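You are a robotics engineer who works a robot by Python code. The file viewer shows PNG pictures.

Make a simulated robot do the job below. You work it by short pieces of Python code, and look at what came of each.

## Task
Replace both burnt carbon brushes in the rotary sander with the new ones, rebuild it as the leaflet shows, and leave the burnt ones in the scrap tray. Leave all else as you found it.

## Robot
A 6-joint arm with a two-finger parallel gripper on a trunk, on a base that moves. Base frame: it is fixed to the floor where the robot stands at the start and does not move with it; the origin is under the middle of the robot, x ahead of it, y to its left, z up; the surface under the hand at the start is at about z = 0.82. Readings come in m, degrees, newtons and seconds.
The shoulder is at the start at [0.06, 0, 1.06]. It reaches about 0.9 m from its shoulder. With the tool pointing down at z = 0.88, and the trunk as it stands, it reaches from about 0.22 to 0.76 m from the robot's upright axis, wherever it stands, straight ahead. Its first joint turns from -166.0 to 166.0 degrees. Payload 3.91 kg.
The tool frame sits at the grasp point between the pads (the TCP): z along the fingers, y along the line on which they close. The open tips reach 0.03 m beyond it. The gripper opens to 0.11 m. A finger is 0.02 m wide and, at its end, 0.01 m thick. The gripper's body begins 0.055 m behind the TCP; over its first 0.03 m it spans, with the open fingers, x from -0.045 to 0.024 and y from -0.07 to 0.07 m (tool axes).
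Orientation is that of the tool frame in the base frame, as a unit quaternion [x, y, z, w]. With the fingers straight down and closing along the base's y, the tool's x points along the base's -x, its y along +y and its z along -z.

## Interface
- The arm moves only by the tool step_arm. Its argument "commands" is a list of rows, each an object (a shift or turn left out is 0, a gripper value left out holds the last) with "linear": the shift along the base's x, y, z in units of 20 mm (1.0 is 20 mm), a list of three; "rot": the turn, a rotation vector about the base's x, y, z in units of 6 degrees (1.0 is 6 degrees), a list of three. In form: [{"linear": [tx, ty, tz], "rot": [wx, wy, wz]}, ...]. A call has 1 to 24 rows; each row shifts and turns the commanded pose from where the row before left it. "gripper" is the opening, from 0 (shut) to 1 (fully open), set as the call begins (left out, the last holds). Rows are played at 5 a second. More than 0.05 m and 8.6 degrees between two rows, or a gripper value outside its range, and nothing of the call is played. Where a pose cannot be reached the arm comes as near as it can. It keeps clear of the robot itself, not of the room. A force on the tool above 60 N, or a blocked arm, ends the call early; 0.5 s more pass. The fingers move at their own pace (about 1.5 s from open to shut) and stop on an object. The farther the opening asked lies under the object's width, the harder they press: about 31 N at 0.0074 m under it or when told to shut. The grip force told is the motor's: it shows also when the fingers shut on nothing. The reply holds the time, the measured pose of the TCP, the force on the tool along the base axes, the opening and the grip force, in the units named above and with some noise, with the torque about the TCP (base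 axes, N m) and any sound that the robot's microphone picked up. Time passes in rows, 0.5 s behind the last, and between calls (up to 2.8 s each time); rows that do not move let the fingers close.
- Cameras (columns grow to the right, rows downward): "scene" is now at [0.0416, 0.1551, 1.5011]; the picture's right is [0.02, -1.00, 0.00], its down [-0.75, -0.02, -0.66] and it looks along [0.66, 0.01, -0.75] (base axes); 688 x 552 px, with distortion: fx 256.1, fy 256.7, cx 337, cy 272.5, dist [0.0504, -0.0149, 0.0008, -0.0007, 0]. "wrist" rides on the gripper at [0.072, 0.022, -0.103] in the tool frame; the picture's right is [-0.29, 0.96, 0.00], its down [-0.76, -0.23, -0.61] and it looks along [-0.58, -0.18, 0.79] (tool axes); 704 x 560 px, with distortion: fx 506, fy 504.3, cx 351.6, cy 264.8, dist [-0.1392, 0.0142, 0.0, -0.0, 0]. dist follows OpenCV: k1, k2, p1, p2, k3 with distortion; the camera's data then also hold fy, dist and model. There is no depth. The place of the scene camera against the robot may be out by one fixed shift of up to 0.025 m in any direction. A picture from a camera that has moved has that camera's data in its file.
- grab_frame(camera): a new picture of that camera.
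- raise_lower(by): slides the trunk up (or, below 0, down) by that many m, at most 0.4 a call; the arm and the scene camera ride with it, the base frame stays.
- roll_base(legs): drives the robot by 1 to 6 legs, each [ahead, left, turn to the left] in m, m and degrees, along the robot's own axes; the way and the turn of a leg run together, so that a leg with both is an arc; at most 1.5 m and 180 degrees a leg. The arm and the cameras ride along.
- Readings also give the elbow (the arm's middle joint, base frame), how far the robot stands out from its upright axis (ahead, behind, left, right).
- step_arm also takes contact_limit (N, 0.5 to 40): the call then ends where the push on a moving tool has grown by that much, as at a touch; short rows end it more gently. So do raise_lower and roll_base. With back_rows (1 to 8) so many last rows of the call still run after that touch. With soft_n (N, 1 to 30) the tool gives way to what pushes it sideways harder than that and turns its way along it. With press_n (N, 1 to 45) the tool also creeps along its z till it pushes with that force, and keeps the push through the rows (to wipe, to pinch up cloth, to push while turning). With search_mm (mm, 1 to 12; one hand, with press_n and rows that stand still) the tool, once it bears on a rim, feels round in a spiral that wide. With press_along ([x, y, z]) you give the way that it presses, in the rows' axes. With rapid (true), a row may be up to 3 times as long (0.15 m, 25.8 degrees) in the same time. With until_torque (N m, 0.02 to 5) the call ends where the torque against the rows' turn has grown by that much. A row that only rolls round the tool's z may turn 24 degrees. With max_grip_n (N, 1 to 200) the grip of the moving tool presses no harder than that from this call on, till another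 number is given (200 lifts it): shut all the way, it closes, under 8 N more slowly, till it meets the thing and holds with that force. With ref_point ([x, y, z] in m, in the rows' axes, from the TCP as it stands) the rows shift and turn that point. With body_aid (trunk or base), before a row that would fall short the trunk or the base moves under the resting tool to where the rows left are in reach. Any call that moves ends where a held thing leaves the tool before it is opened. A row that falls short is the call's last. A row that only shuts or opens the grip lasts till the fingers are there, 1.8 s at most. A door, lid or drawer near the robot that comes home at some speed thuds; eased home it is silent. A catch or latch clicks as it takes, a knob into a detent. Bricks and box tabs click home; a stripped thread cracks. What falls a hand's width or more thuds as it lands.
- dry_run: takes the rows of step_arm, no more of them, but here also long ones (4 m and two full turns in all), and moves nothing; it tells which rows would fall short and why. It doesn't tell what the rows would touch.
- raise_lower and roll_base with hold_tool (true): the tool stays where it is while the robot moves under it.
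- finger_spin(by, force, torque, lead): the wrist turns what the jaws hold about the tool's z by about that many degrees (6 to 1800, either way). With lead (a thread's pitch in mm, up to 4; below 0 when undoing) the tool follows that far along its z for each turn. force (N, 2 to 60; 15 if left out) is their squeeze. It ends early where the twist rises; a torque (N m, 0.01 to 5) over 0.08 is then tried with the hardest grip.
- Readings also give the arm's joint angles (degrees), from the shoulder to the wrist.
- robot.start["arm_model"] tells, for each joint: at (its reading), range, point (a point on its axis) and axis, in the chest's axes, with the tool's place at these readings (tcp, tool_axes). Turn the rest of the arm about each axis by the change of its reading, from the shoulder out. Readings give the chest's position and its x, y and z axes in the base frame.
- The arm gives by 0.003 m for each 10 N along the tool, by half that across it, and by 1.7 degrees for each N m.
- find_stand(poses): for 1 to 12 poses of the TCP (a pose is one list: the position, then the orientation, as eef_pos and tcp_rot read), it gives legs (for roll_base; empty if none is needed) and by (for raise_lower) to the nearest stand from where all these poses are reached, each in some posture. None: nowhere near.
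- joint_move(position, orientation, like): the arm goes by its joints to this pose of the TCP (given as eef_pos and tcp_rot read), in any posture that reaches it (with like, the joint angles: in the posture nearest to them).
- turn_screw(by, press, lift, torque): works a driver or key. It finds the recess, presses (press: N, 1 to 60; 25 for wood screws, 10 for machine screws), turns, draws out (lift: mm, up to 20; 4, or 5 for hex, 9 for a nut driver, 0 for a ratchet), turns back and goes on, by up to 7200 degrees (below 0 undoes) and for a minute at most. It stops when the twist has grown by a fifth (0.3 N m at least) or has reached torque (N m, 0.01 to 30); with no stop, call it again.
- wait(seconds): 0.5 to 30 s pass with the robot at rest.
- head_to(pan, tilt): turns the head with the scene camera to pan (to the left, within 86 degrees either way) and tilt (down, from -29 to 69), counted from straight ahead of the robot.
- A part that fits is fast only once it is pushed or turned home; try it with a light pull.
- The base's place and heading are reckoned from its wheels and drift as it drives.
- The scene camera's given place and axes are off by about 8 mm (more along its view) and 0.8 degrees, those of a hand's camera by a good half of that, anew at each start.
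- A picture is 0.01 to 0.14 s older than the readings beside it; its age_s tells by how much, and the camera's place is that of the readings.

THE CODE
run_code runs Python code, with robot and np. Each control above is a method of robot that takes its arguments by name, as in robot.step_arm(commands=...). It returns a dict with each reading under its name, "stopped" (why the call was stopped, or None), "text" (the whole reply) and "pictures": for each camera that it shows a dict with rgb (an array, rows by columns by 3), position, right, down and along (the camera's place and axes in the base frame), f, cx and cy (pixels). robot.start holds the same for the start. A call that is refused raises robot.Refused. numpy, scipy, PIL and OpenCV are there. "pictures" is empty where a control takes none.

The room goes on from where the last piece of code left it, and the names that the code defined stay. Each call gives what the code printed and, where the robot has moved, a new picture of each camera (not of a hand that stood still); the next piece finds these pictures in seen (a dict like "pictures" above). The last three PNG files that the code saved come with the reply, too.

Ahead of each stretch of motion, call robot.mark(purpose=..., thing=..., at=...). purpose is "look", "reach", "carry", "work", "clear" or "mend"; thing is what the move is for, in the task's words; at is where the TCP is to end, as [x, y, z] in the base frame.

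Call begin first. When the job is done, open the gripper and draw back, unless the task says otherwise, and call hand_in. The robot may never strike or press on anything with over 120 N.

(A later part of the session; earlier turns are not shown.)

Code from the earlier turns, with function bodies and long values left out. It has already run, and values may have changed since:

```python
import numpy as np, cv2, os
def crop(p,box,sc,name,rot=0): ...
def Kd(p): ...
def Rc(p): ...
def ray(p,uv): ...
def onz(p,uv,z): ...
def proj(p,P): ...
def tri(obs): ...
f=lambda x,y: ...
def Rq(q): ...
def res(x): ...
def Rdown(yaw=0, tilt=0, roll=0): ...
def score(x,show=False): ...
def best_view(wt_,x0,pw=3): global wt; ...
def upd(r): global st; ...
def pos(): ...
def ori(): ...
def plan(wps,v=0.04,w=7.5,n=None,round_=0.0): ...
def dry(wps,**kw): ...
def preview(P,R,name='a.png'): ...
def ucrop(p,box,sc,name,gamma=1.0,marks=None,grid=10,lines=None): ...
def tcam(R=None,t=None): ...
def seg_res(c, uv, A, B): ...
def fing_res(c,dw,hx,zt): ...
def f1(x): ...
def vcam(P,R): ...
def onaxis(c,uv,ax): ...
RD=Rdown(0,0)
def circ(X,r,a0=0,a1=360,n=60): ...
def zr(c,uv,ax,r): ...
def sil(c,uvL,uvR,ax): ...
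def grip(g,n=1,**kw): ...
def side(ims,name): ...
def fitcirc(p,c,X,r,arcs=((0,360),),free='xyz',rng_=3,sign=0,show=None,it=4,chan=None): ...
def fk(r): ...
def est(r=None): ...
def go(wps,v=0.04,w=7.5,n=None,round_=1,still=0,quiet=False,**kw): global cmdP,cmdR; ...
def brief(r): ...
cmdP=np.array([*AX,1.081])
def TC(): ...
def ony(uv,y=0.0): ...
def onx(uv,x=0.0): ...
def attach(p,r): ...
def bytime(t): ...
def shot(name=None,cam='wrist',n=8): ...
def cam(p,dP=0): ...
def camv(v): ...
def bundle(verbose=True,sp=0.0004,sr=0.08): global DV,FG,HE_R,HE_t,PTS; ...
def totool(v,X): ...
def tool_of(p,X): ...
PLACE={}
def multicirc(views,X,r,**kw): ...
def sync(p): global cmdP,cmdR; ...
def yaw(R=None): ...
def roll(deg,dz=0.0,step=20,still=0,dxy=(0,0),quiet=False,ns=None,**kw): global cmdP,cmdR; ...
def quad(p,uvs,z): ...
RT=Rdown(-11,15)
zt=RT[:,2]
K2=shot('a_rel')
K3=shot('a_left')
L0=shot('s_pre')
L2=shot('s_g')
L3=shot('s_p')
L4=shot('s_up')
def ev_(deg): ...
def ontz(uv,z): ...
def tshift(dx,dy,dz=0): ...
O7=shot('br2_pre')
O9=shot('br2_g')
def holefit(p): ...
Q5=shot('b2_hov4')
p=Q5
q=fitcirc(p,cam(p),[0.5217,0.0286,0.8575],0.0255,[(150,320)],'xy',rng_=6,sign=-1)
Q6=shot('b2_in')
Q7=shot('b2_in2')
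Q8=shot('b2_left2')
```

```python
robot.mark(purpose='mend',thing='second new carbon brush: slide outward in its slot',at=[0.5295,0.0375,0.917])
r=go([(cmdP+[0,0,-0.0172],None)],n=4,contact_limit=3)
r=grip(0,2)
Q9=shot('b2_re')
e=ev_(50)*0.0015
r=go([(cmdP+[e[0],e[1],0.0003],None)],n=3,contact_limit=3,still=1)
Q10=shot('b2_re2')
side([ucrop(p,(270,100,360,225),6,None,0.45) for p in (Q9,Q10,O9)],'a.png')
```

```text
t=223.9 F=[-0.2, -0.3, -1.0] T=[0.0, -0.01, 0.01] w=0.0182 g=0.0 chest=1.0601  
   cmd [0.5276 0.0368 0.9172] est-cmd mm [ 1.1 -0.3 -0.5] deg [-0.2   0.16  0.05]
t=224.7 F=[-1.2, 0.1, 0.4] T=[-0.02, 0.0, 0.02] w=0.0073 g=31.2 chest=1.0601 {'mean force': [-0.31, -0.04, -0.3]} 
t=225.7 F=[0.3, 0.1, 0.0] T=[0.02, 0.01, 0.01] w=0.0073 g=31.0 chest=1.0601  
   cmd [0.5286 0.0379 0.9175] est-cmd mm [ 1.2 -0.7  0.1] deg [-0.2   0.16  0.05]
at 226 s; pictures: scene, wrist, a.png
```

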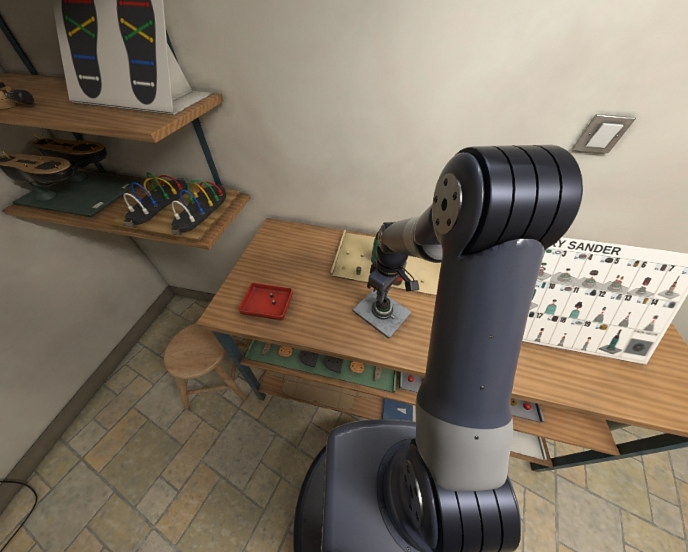

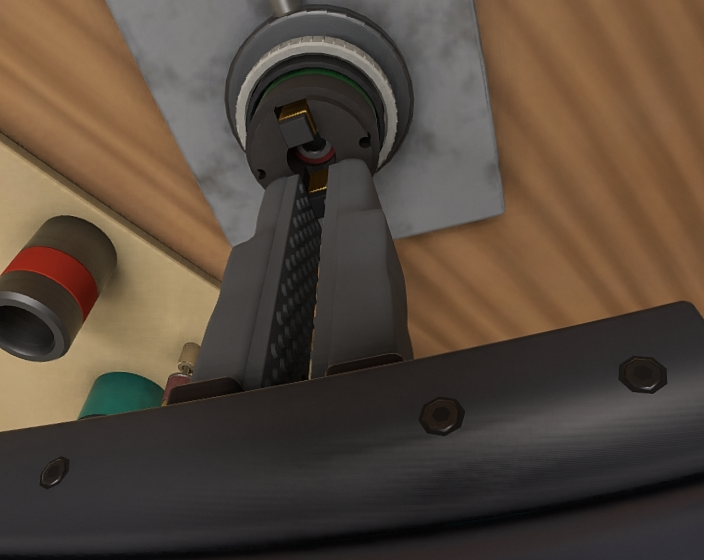

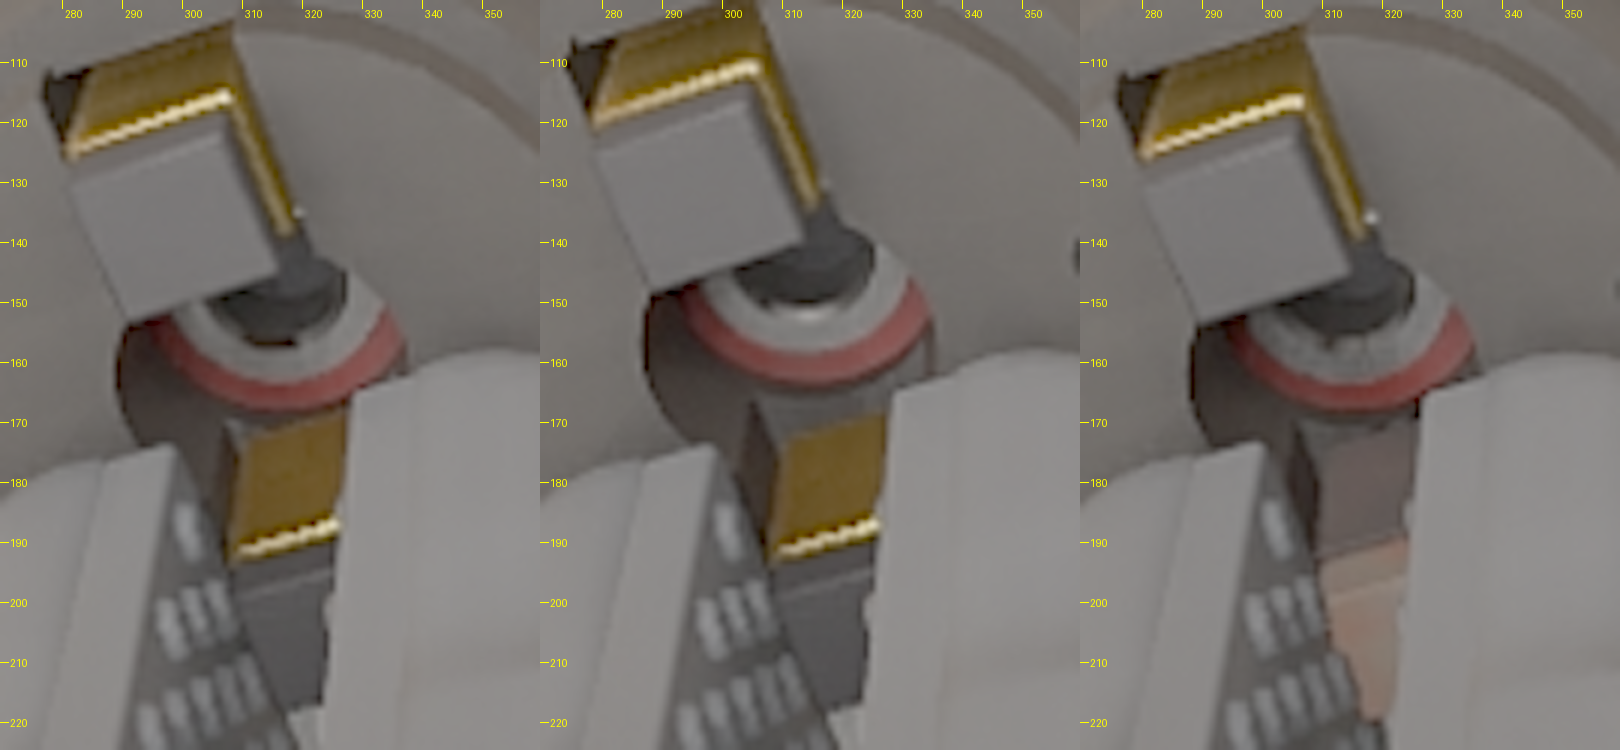

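```python
robot.mark(purpose='clear',thing='second new carbon brush in the far slot',at=[0.529,0.037,0.935])
r=grip(0.17,2)
r=go([(cmdP+[0,0,0.018],None)],v=0.012)
Q11=shot('b2_left3'); ucrop(Q11,(245,45,395,200),5,'b.png',0.45)
sync(Q11)
robot.mark(purpose='reach',thing='field (stator)',at=[0.647,-0.032,0.887])
r=go([([0.565,0.015,0.95],Rdown(34)),([0.635,-0.026,0.945],Rdown(6)),([0.647,-0.032,0.924],RD)],v=0.03,gripper=0.5,still=1)
T0=shot('s_pre2'); c=cam(T0)
zs=0.9355-0.9388+0.8874
f_=fitcirc(T0,c,[0.647,-0.032,zs],0.014,[(0,360)],'xy',rng_=6,sign=1); print(f_,(tool_of(T0,f_[0])*1e3).round(2),L2['estP'])
ucrop(T0,(230,60,430,260),3.5,'a.png',0.6,lines=[proj(c,circ(f_[0][:3],0.014))])
```

```text
t=226.5 F=[0.1, -0.2, 0.7] T=[0.01, -0.04, -0.01] w=0.019 g=0.1 chest=1.0601 {'mean force': [-0.22, 0.29, 0.03]} 
t=227.4 F=[-0.2, -0.5, 0.7] T=[0.01, 0.02, -0.01] w=0.019 g=0.0 chest=1.0601  
   cmd [0.5286 0.0379 0.9355] est-cmd mm [ 1.4 -0.6 -0.8] deg [-0.2   0.16  0.05]
t=229.6 F=[0.3, -0.5, 0.2] T=[0.01, -0.01, -0.01] w=0.055 g=0.1 chest=1.0601  
   cmd [ 0.647 -0.032  0.924] est-cmd mm [0.8 0.1 1.1] deg [-0.23 -0.23 -0.23]
(array([ 0.6475, -0.032 ,  0.8841,  0.014 ]), 0.19562992392297188, 86) [ 0.27 -0.08 40.9 ] [0.521  0.029  0.9388]
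at 230 s; pictures: scene, wrist, b.png, a.png
```

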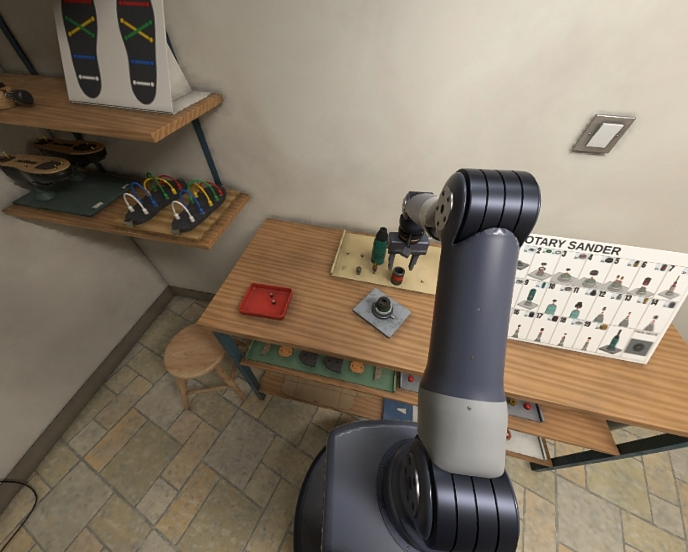

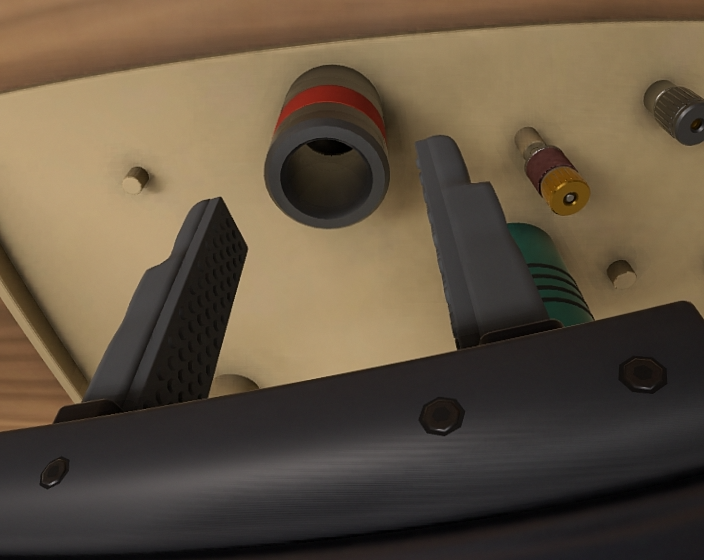

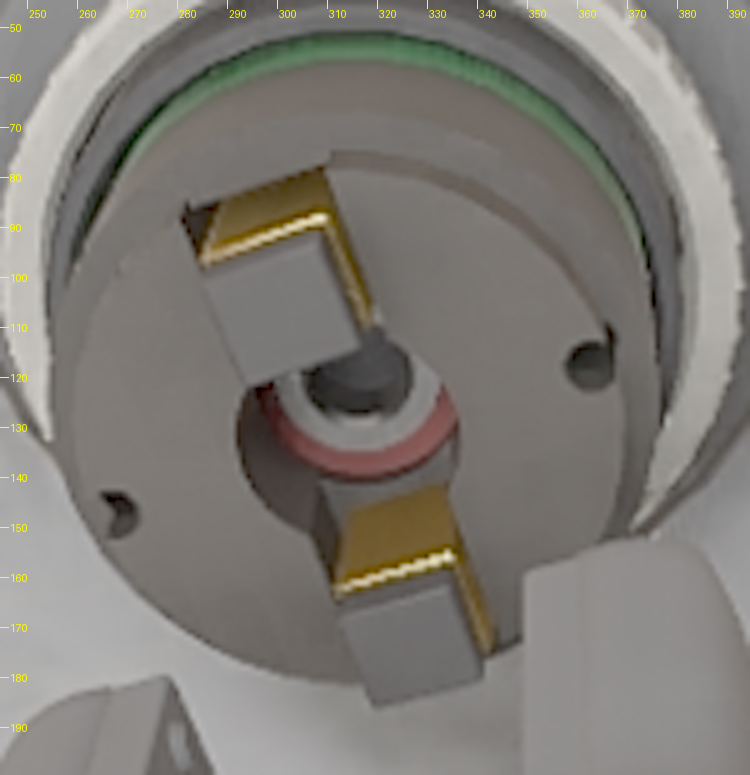

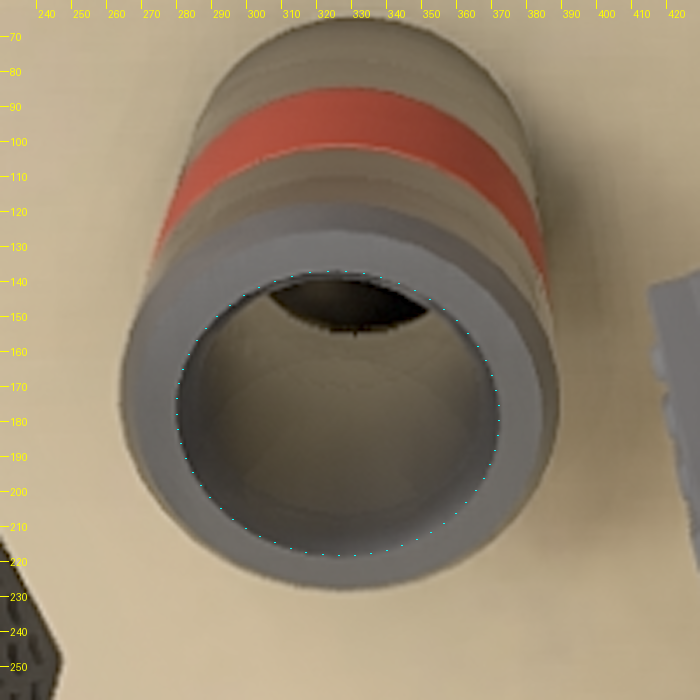

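```python
r=go([(cmdP+[0,0,-0.0375],None)],v=0.013)
r=grip(0,3)
T1=shot('s_g2'); print(T1['estP'])
sync(T1)
P=np.r_[L2['estP'][:2]+[0.0005,0],0.956]
robot.mark(purpose='carry',thing='field (stator), onto the brush plate',at=[P[0],P[1],0.939])
r=go([(cmdP+[-0.003,0.001,0.035],RD),([0.59,-0.005,0.965],RD),(P+[0.004,-0.002,0.01],RD),(P,RD)],v=0.028,still=2)
T2=shot('s_hov')
def pcb(p,X0=(0.5217,0.0286)):
    c=cam(p); yw=yaw(p['estR']); a=180+yw-23
    q=fitcirc(p,c,[*X0,0.868],0.0192,[(a-60,a+60)],'xy',rng_=5,chan=(1,-2,1)); return q
def ringc(p,X0=(0.5217,0.0286)):
    c=cam(p); yw=yaw(p['estR']); a=180+yw-23
    q=fitcirc(p,c,[*X0,0.857],0.0222,[(a-85,a+85)],'xy',rng_=4,chan=(1,1,1)); return q
def bore(p,zt):
    X=p['estP']+p['estR']@np.array([0,0,zt]); return fitcirc(p,cam(p),X,0.014,[(0,360)],'xy',rng_=6,sign=1)
for nm,p,zt_ in (('L2',L2,0.0033),('L3',L3,0.0033),('L4',L4,0.0033),('T2',T2,T1['estP'][2]-zs)):
    a,b,d=pcb(p),ringc(p),bore(p,zt_)
    print(nm,p['estP'],'pcb-bore',((a[0][:2]-d[0][:2])*1e3).round(2),round(a[1],2),'ring-bore',((b[0][:2]-d[0][:2])*1e3).round(2),round(b[1],2),'bore tool',(tool_of(p,d[0])*1e3).round(2))
side([ucrop(p,(240,15,420,175),4.5,None,0.5) for p in (L3,T2)],'a.png')
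```

```text
t=230.7 F=[-0.3, 0.2, 1.0] T=[-0.01, -0.01, -0.01] w=0.055 g=0.0 chest=1.0601  
   cmd [ 0.647  -0.032   0.8865] est-cmd mm [ 1.1 -0.1  1.3] deg [-0.23 -0.23 -0.11]
t=231.9 F=[-0.3, 0.7, 1.9] T=[0.1, -0.04, 0.01] w=0.0377 g=31.2 chest=1.0602 {'mean force': [-0.07, 0.43, 1.23]} 
[ 0.6477 -0.0327  0.8879]
t=234.2 F=[-0.7, -0.2, -1.4] T=[-0.01, -0.01, -0.01] w=0.0377 g=30.7 chest=1.0601 {'mean force': [0.47, 0.3, -1.79]} 
   cmd [0.5215 0.029  0.956 ] est-cmd mm [-0.3  0.7 -0.7] deg [-0.11  0.   -0.11]
L2 [0.521  0.029  0.9388] pcb-bore [-1.33 -0.22] 0.1 ring-bore [-0.19 -1.72] 0.3 bore tool [-1.12  0.09  3.3 ]
L3 [0.5205 0.0294 0.9459] pcb-bore [-1.01 -0.45] 0.15 ring-bore [ 0.67 -0.77] 0.34 bore tool [-1.11  0.09  3.3 ]
L4 [0.5209 0.0304 0.9666] pcb-bore [-1.03 -1.1 ] 0.11 ring-bore [ 0.01 -2.58] 0.21 bore tool [-1.08  0.11  3.3 ]
T2 [0.5209 0.0297 0.9552] pcb-bore [ 0.19 -1.48] 0.09 ring-bore [ 1.44 -2.8 ] 0.25 bore tool [0.34 0.34 3.81]
at 234 s; pictures: scene, wrist, a.png
```

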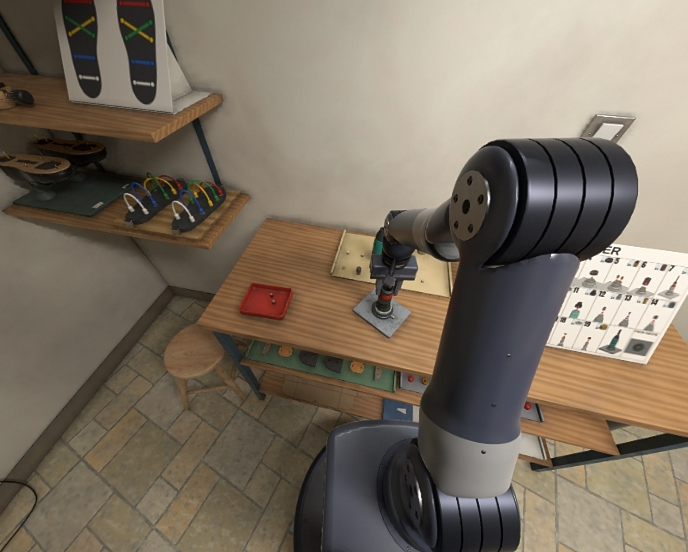

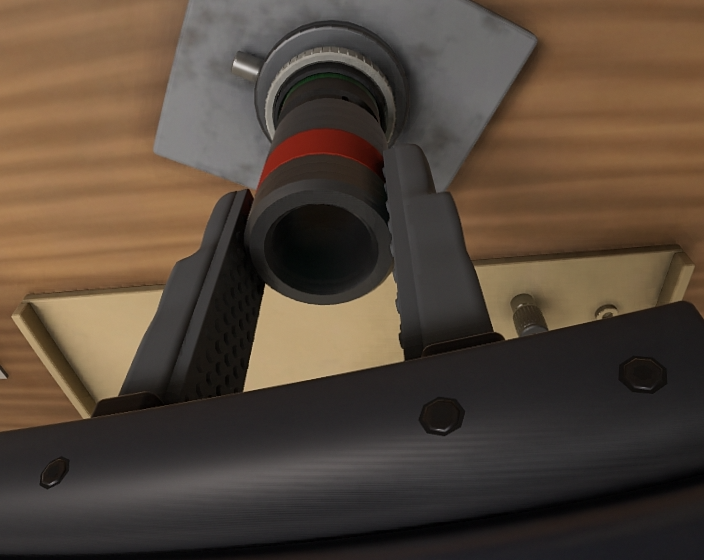

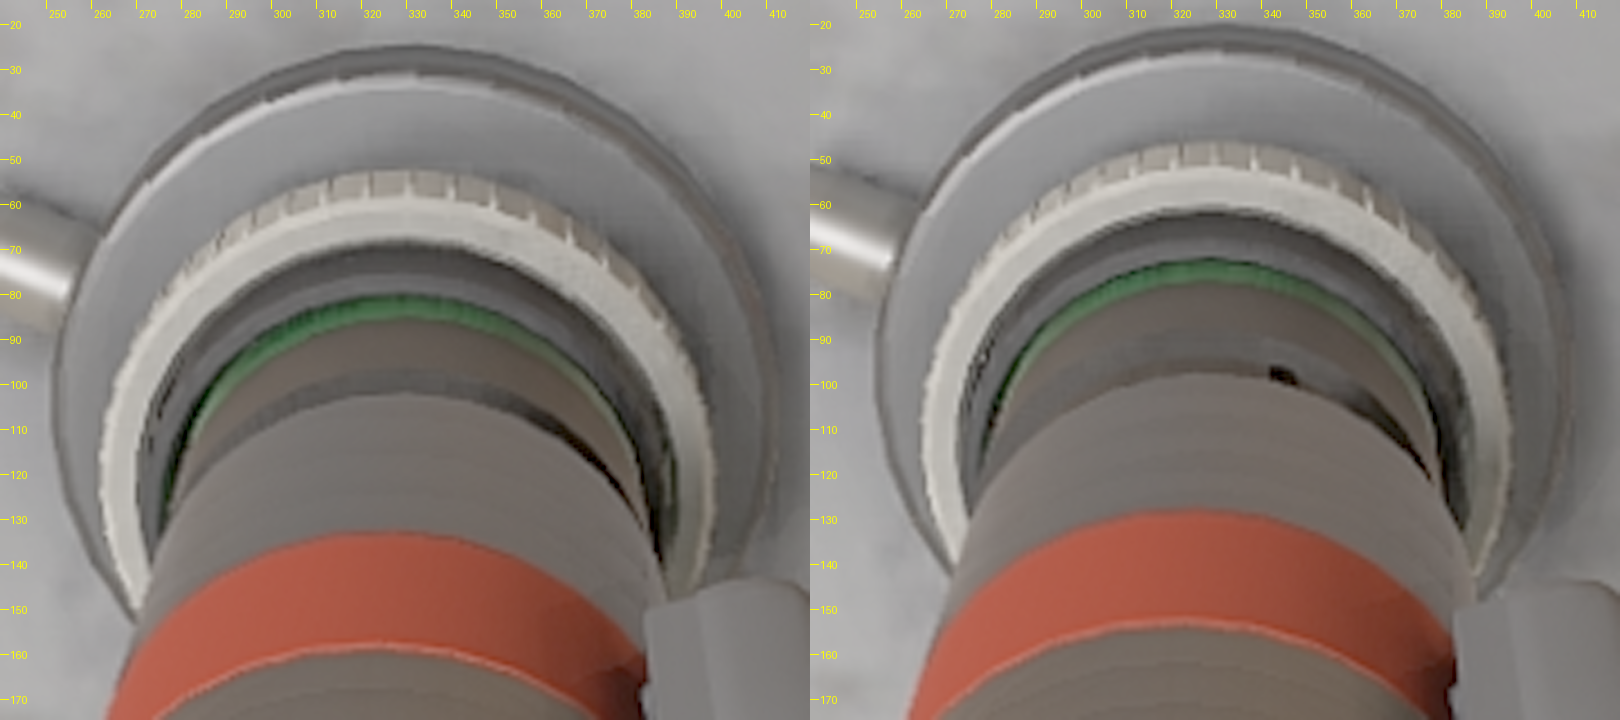

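```python
a=pcb(L0); d=fitcirc(L0,cam(L0),[0.522,0.0287,0.9355],0.014,[(0,360)],'xy',rng_=6,sign=1); ref=(a[0][:2]-d[0][:2]); print('untouched ref',ref*1e3)
ZB=T1['estP'][2]-zs
r=go([(cmdP+[0.0009,-0.0006,-0.002],None),(cmdP+[0.0009,-0.0006,-0.0105],None)],n=5,round_=0,contact_limit=2.5,still=1)
T3=shot('s_hov2'); p=T3
a,d=pcb(p),bore(p,ZB); print(p['estP'],'pcb-bore',((a[0][:2]-d[0][:2])*1e3).round(2),round(a[1],2))
```

```text
untouched ref [-1.0177  0.4987]
t=235.5 F=[0.2, 0.3, -1.2] T=[0.0, 0.01, 0.02] w=0.0377 g=31.1 chest=1.0601  
   cmd [0.5224 0.0284 0.9455] est-cmd mm [-0.3  0.3 -0.1] deg [-0.11  0.   -0.11]
[0.522  0.0288 0.945 ] pcb-bore [-0.52 -0.41] 0.11
at 236 s; pictures: scene, wrist
```

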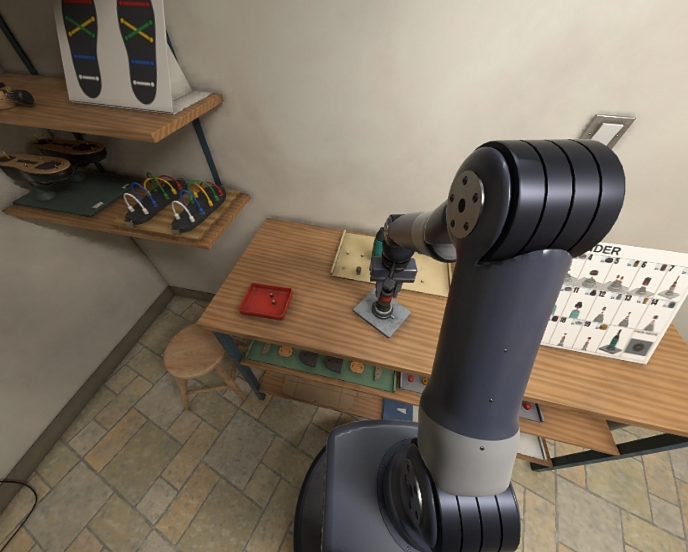

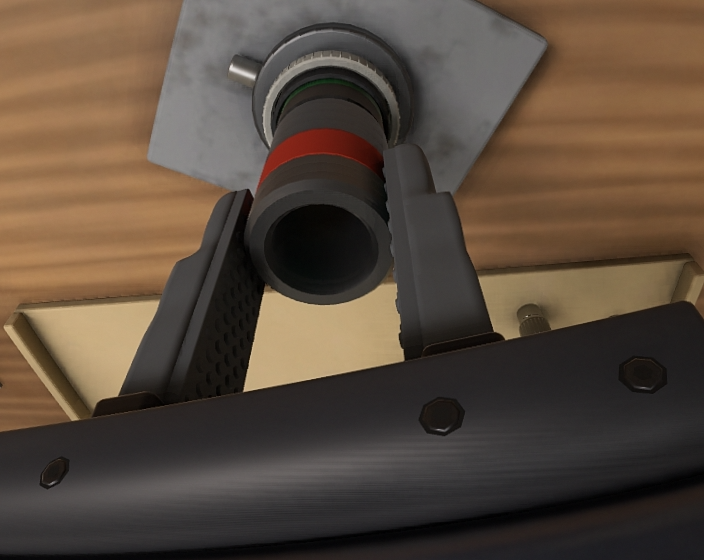

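```python
P=cmdP+[0.0005,-0.0007,0]
r=go([(P+[0,0,-0.001],None),(P+[0,0,-0.0095],None)],n=9,round_=0,contact_limit=3.5)
T4=shot('s_in'); p=T4
a,d=pcb(p),bore(p,ZB); print(p['estP'],'pcb-bore',((a[0][:2]-d[0][:2])*1e3).round(2),round(a[1],2))
side([ucrop(p,(255,60,405,165),5,None,0.5) for p in (L2,T4)],'a.png')
```

```text
t=237.4 F=[0.8, -1.0, -0.6] T=[-0.07, -0.01, 0.01] w=0.0377 g=31.0 chest=1.0601  STOP: stopped in row 7: the force on the tool changed by as much as was asked; the commanded pose now lies on the row's line, as far along as the tool got
   cmd [0.5229 0.0277 0.94  ] est-cmd mm [-0.5  1.5 -0. ] deg [-0.23 -0.11 -0.11]
[0.5221 0.029  0.9397] pcb-bore [-0.79 -0.55] 0.1
at 237 s; pictures: scene, wrist, a.png
```

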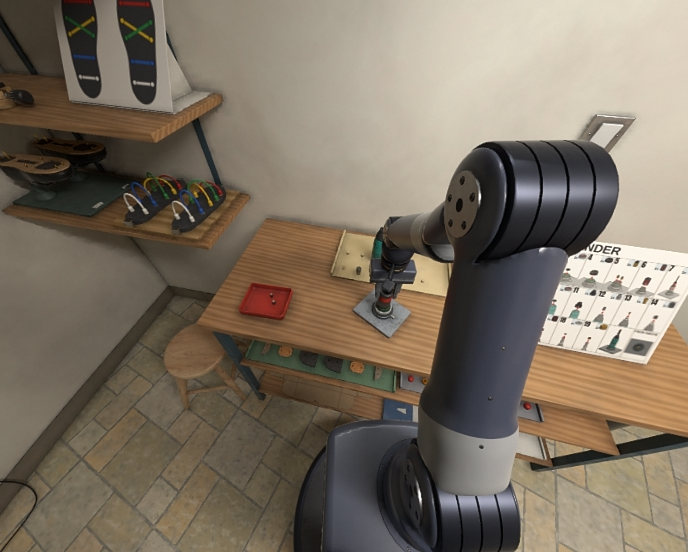

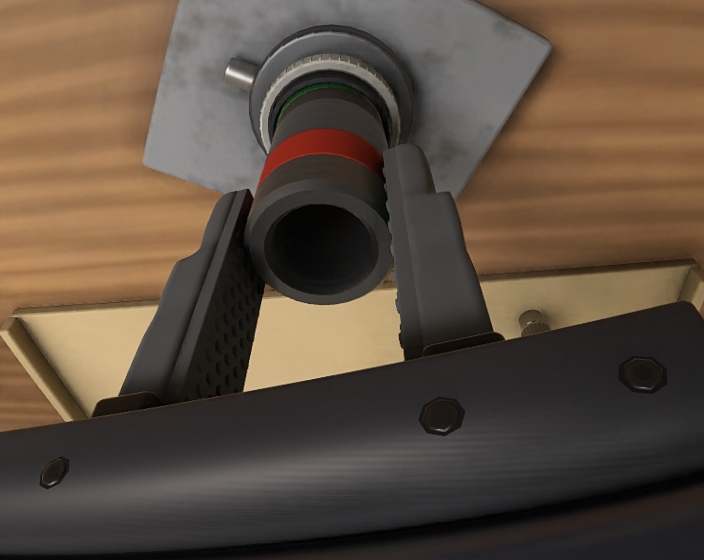

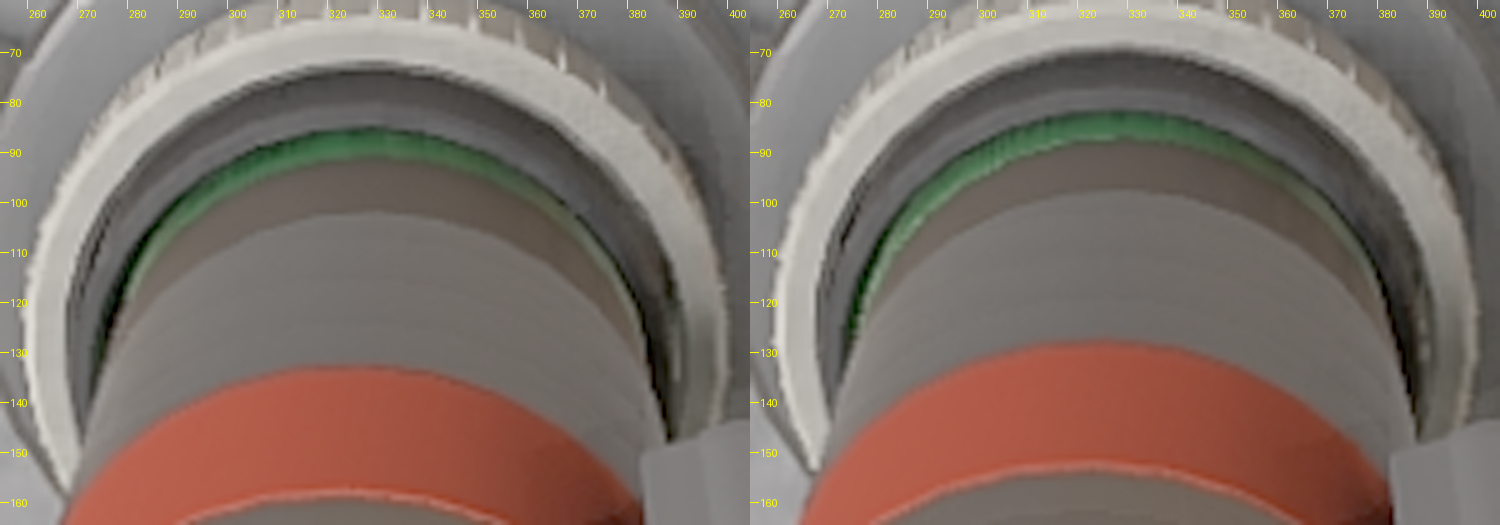

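```python
robot.mark(purpose='clear',thing='field (stator)',at=[0.522,0.029,0.975])
r=grip(0.5,2)
r=go([(cmdP+[0,0,0.034],None)],v=0.016)
T5=shot('s_left2'); p=T5
a=pcb(p); d=fitcirc(p,cam(p),[0.522,0.0287,0.9355],0.014,[(0,360)],'xy',rng_=6,sign=1); print('pcb-bore',(a[0][:2]-d[0][:2])*1e3, d[0])
side([ucrop(q,(235,0,435,250),3,None,0.55) for q in (L0,T5)],'b.png')
sync(T5)
PA_=PLACE['arm']['P']
robot.mark(purpose='reach',thing='armature shaft',at=PA_.tolist())
r=go([([0.57,-0.005,1.012],Rdown(-2,3)),([0.70,-0.10,1.04],Rdown(-8,11)),(PA_-zt*0.075,Rdown(-11,14.8)),(PA_-zt*0.06,RT)],v=0.035,gripper=0.24,still=1)
U0=shot('a_pre2')
side([ucrop(q,(260,0,400,220),4,None,0.65) for q in (K3,U0)],'a.png')
```

```text
t=238.1 F=[0.4, -0.3, 0.3] T=[0.04, -0.03, 0.01] w=0.055 g=0.1 chest=1.0601 {'mean force': [-0.15, 0.07, 0.0]} 
t=239.5 F=[1.0, 0.3, -0.9] T=[0.0, 0.0, 0.03] w=0.055 g=0.1 chest=1.0601  
   cmd [0.5229 0.0277 0.974 ] est-cmd mm [-0.3  1.1 -1.1] deg [-0.23  0.    0.  ]
pcb-bore [-0.8014 -0.11  ] [0.5224 0.0296 0.9355 0.014 ]
t=242.1 F=[-0.2, 0.0, -1.0] T=[0.0, 0.03, 0.0] w=0.0265 g=0.0 chest=1.0596  
   cmd [ 0.7796 -0.1421  1.017 ] est-cmd mm [ 0.  -1.9  1.9] deg [ 0.25 -0.03  0.27]
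at 242 s; pictures: scene, wrist, b.png, a.png
```

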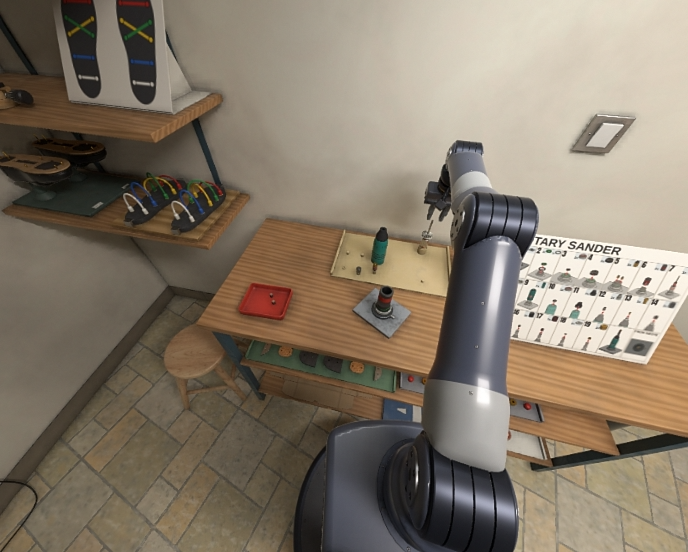

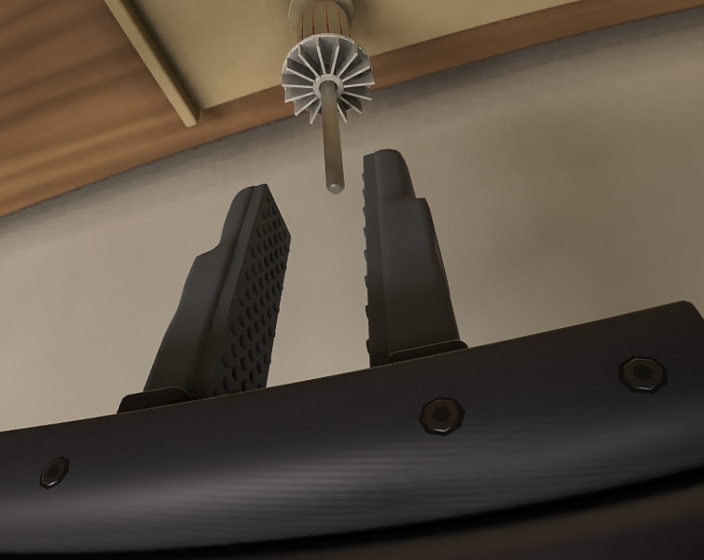

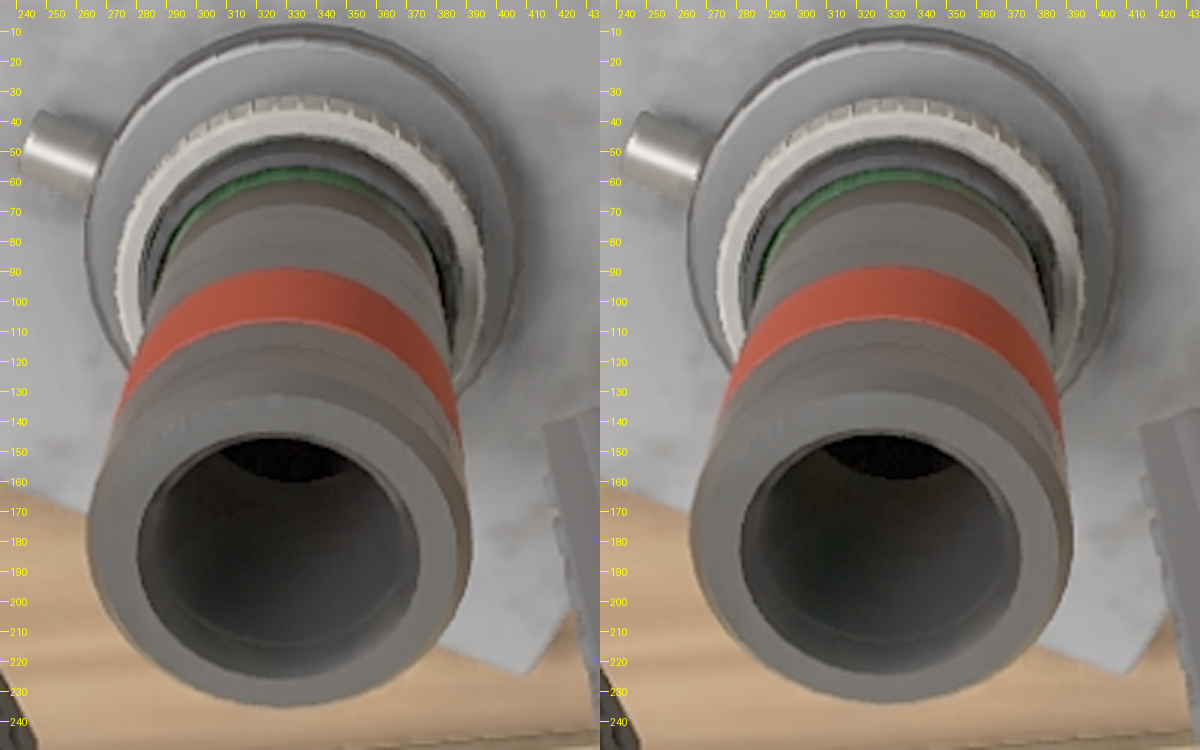

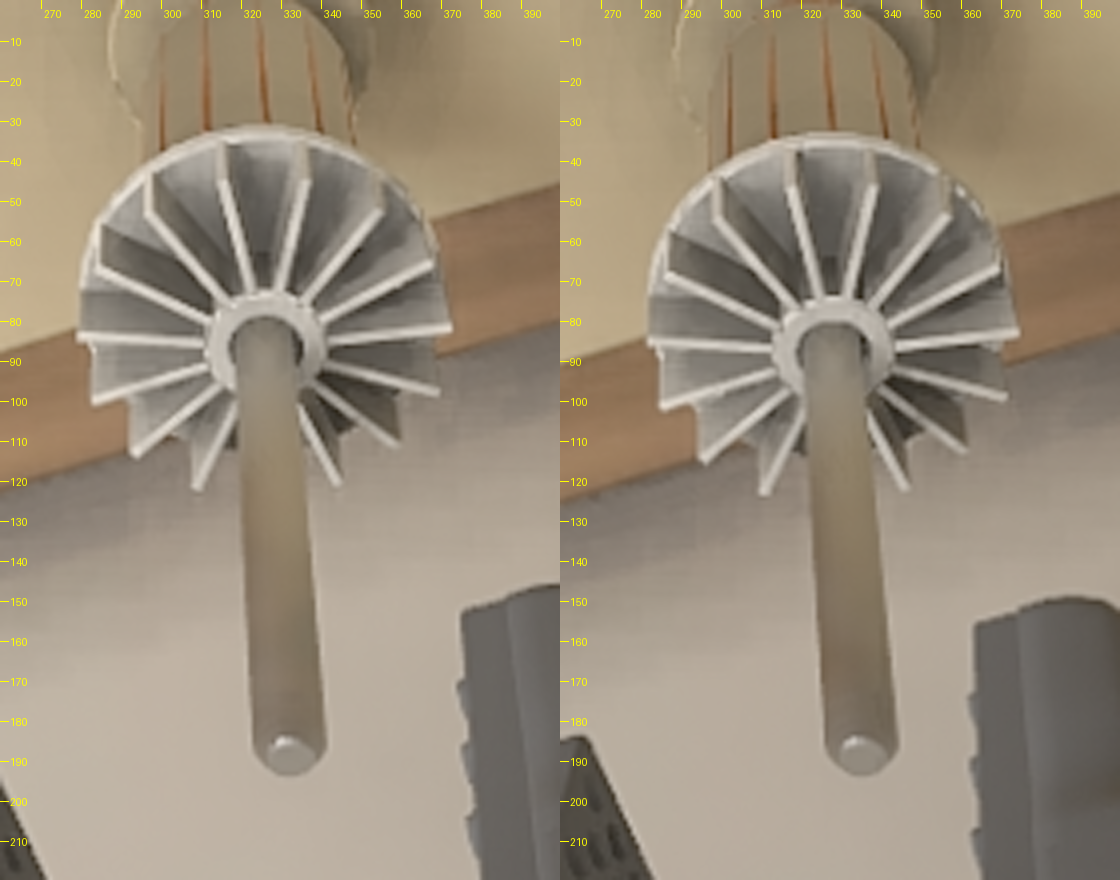

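```python
print([k for k in ['J0','J1','J2','J3','J4','K0','K1','K2','K3','U0'] if k in globals()])
for k in ['J1','J2','J3','J4','K0','K1','K2','K3','U0']:
    p=globals()[k]; print(k,p['estP'].round(4),p['cmdP'].round(4),p['width'])
side([ucrop(globals()[k],(200,0,480,460),2,None,0.8,grid=20) for k in ['K3','U0','K2']],'a.png')
side([ucrop(globals()[k],(200,0,480,460),2,None,0.8,grid=20) for k in ['J4','J3','J2']],'b.png')
```

```text
['J0', 'J1', 'J2', 'J3', 'J4', 'K0', 'K1', 'K2', 'K3', 'U0']
J1 [0.522  0.0285 0.9963] [0.5215 0.0291 0.996 ] 0.0223
J2 [0.5211 0.029  0.9966] [0.5215 0.0291 0.996 ] 0.0055
J3 [0.521  0.0296 1.0321] [0.5215 0.0291 1.031 ] 0.0055
J4 [0.5216 0.0295 1.1034] [0.5215 0.0291 1.103 ] 0.0055
K0 [ 0.7954 -0.1449  0.993 ] [ 0.7958 -0.1447  0.992 ] 0.0055
K1 [ 0.7949 -0.1451  0.959 ] [ 0.7954 -0.1449  0.9589] 0.0055
K2 [ 0.795  -0.1451  0.9593] [ 0.7954 -0.1449  0.9589] 0.0332
K3 [ 0.7799 -0.142   1.019 ] [ 0.7796 -0.1419  1.0188] 0.0332
U0 [ 0.7797 -0.1436  1.019 ] [ 0.7796 -0.1421  1.017 ] 0.0265
at 242 s; pictures: a.png, b.png
```

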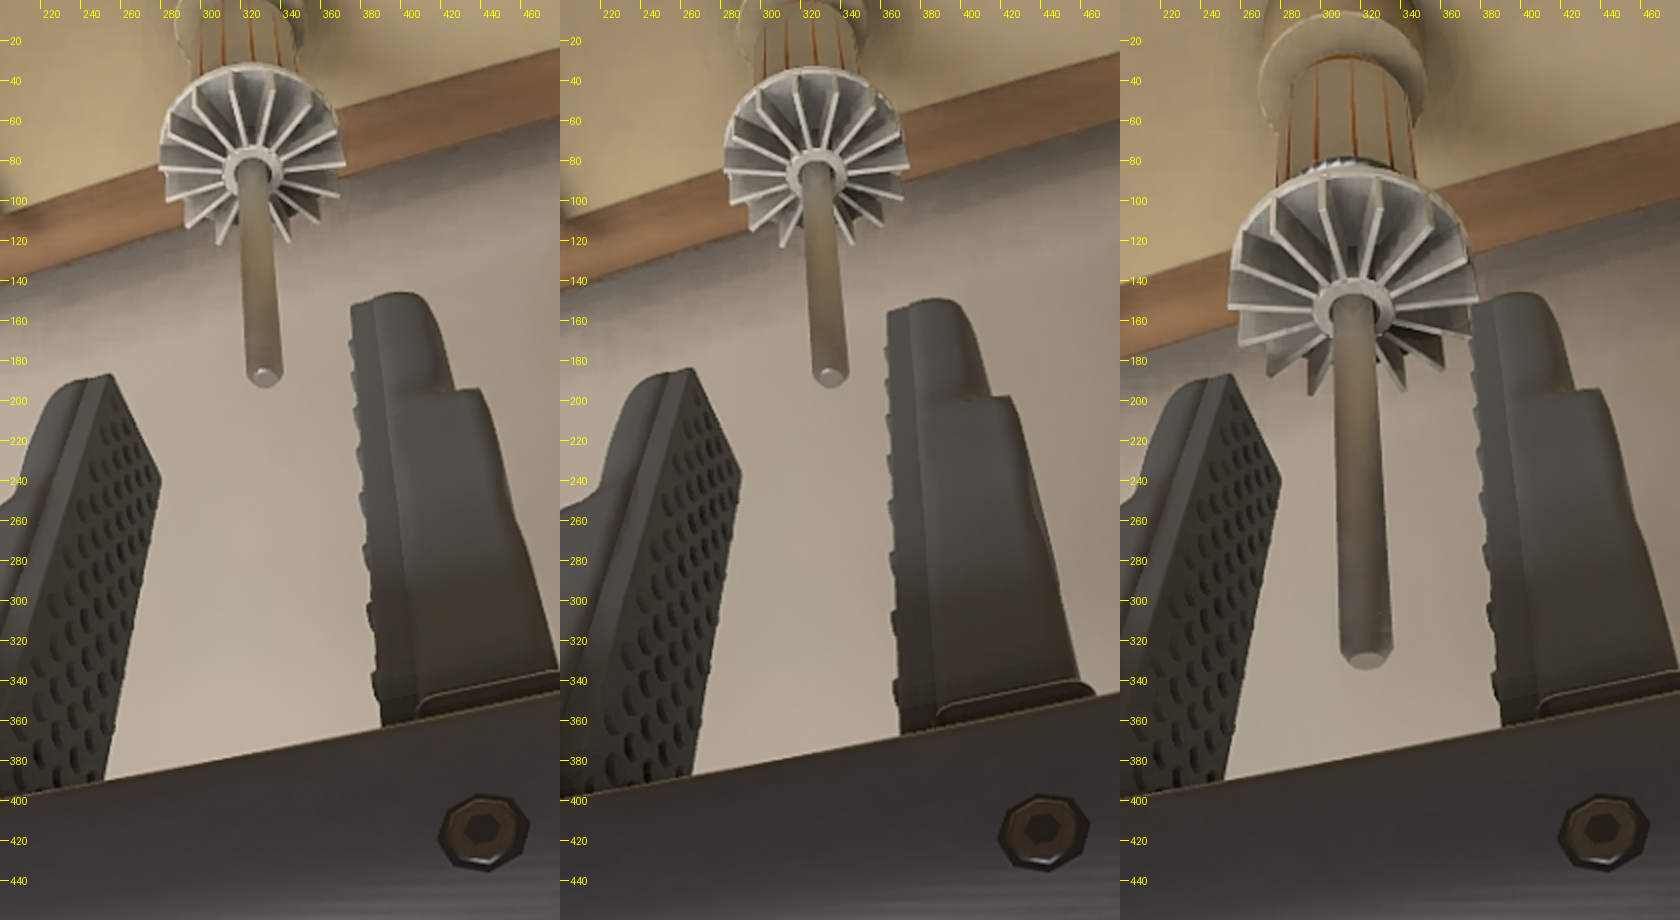

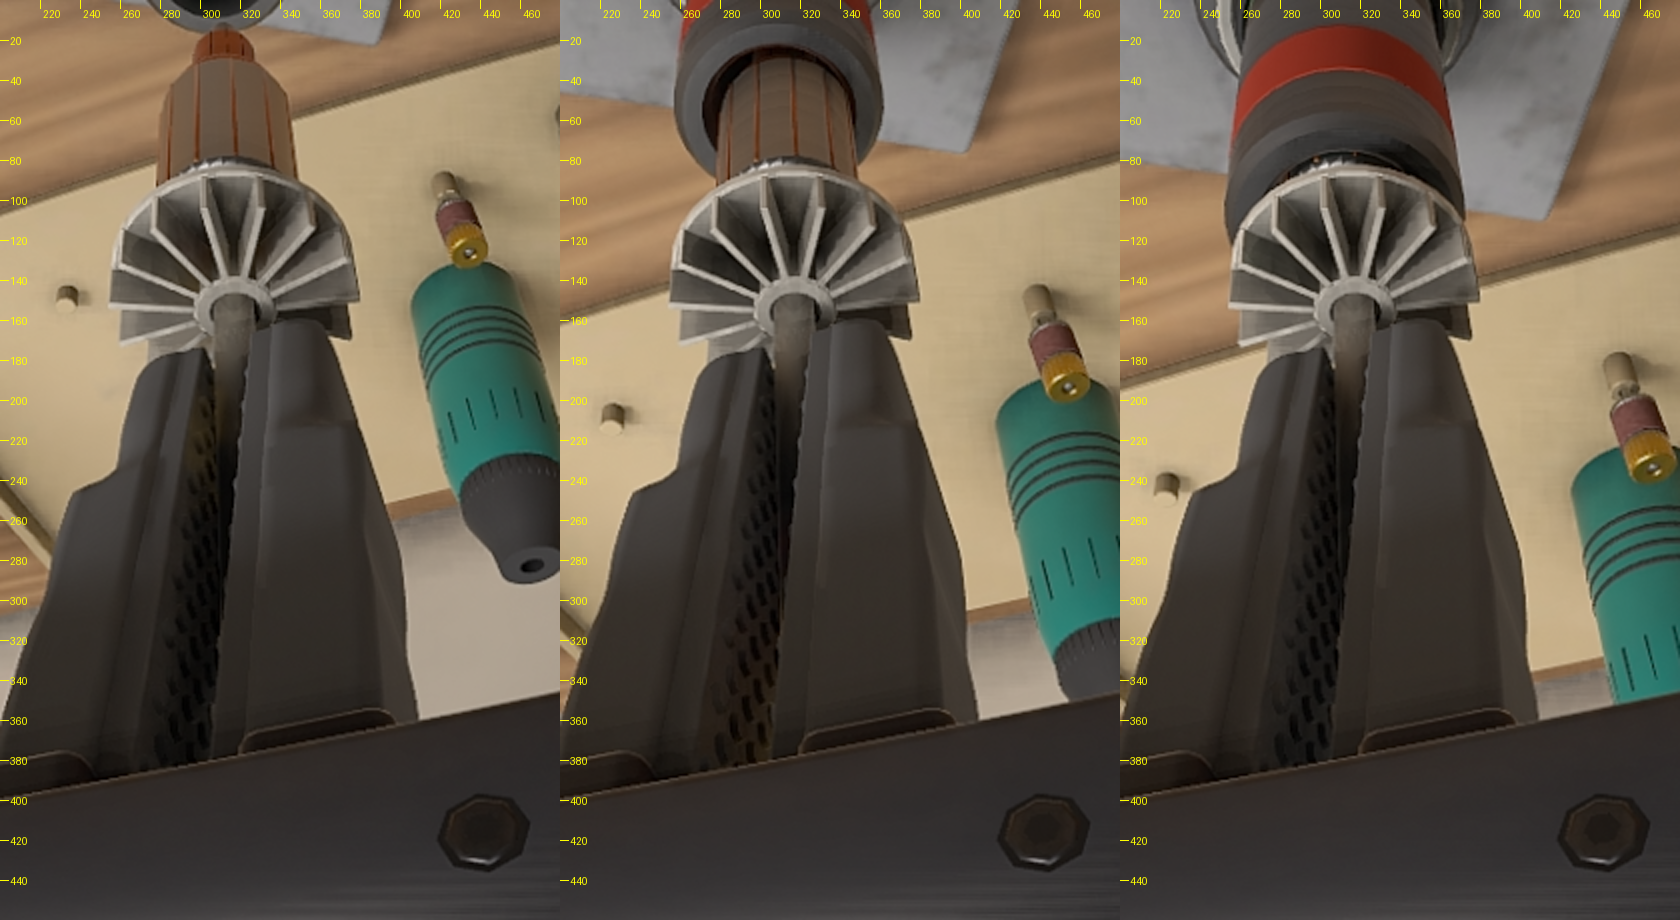

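```python
robot.mark(purpose='reach',thing='armature with fan',at=[0.795,-0.145,0.959])
r=go([((0.7951,-0.1442,0.9578),RT)],v=0.02,still=1)
U1=shot('a_at2')
side([ucrop(globals()[k],(230,0,410,360),3,None,0.8,grid=20) for k in ['K2','U1']],'a.png')
print(U1['estP'],K2['estP'])
```

```text
t=243.7 F=[-0.6, 1.1, 0.1] T=[-0.02, 0.02, 0.03] w=0.0265 g=0.1 chest=1.0595  
   cmd [ 0.7951 -0.1442  0.9578] est-cmd mm [-0.5 -1.5  1.4] deg [ 0.24 -0.14  0.27]
[ 0.7946 -0.1456  0.9592] [ 0.795  -0.1451  0.9593]
at 244 s; pictures: scene, wrist, a.png
```

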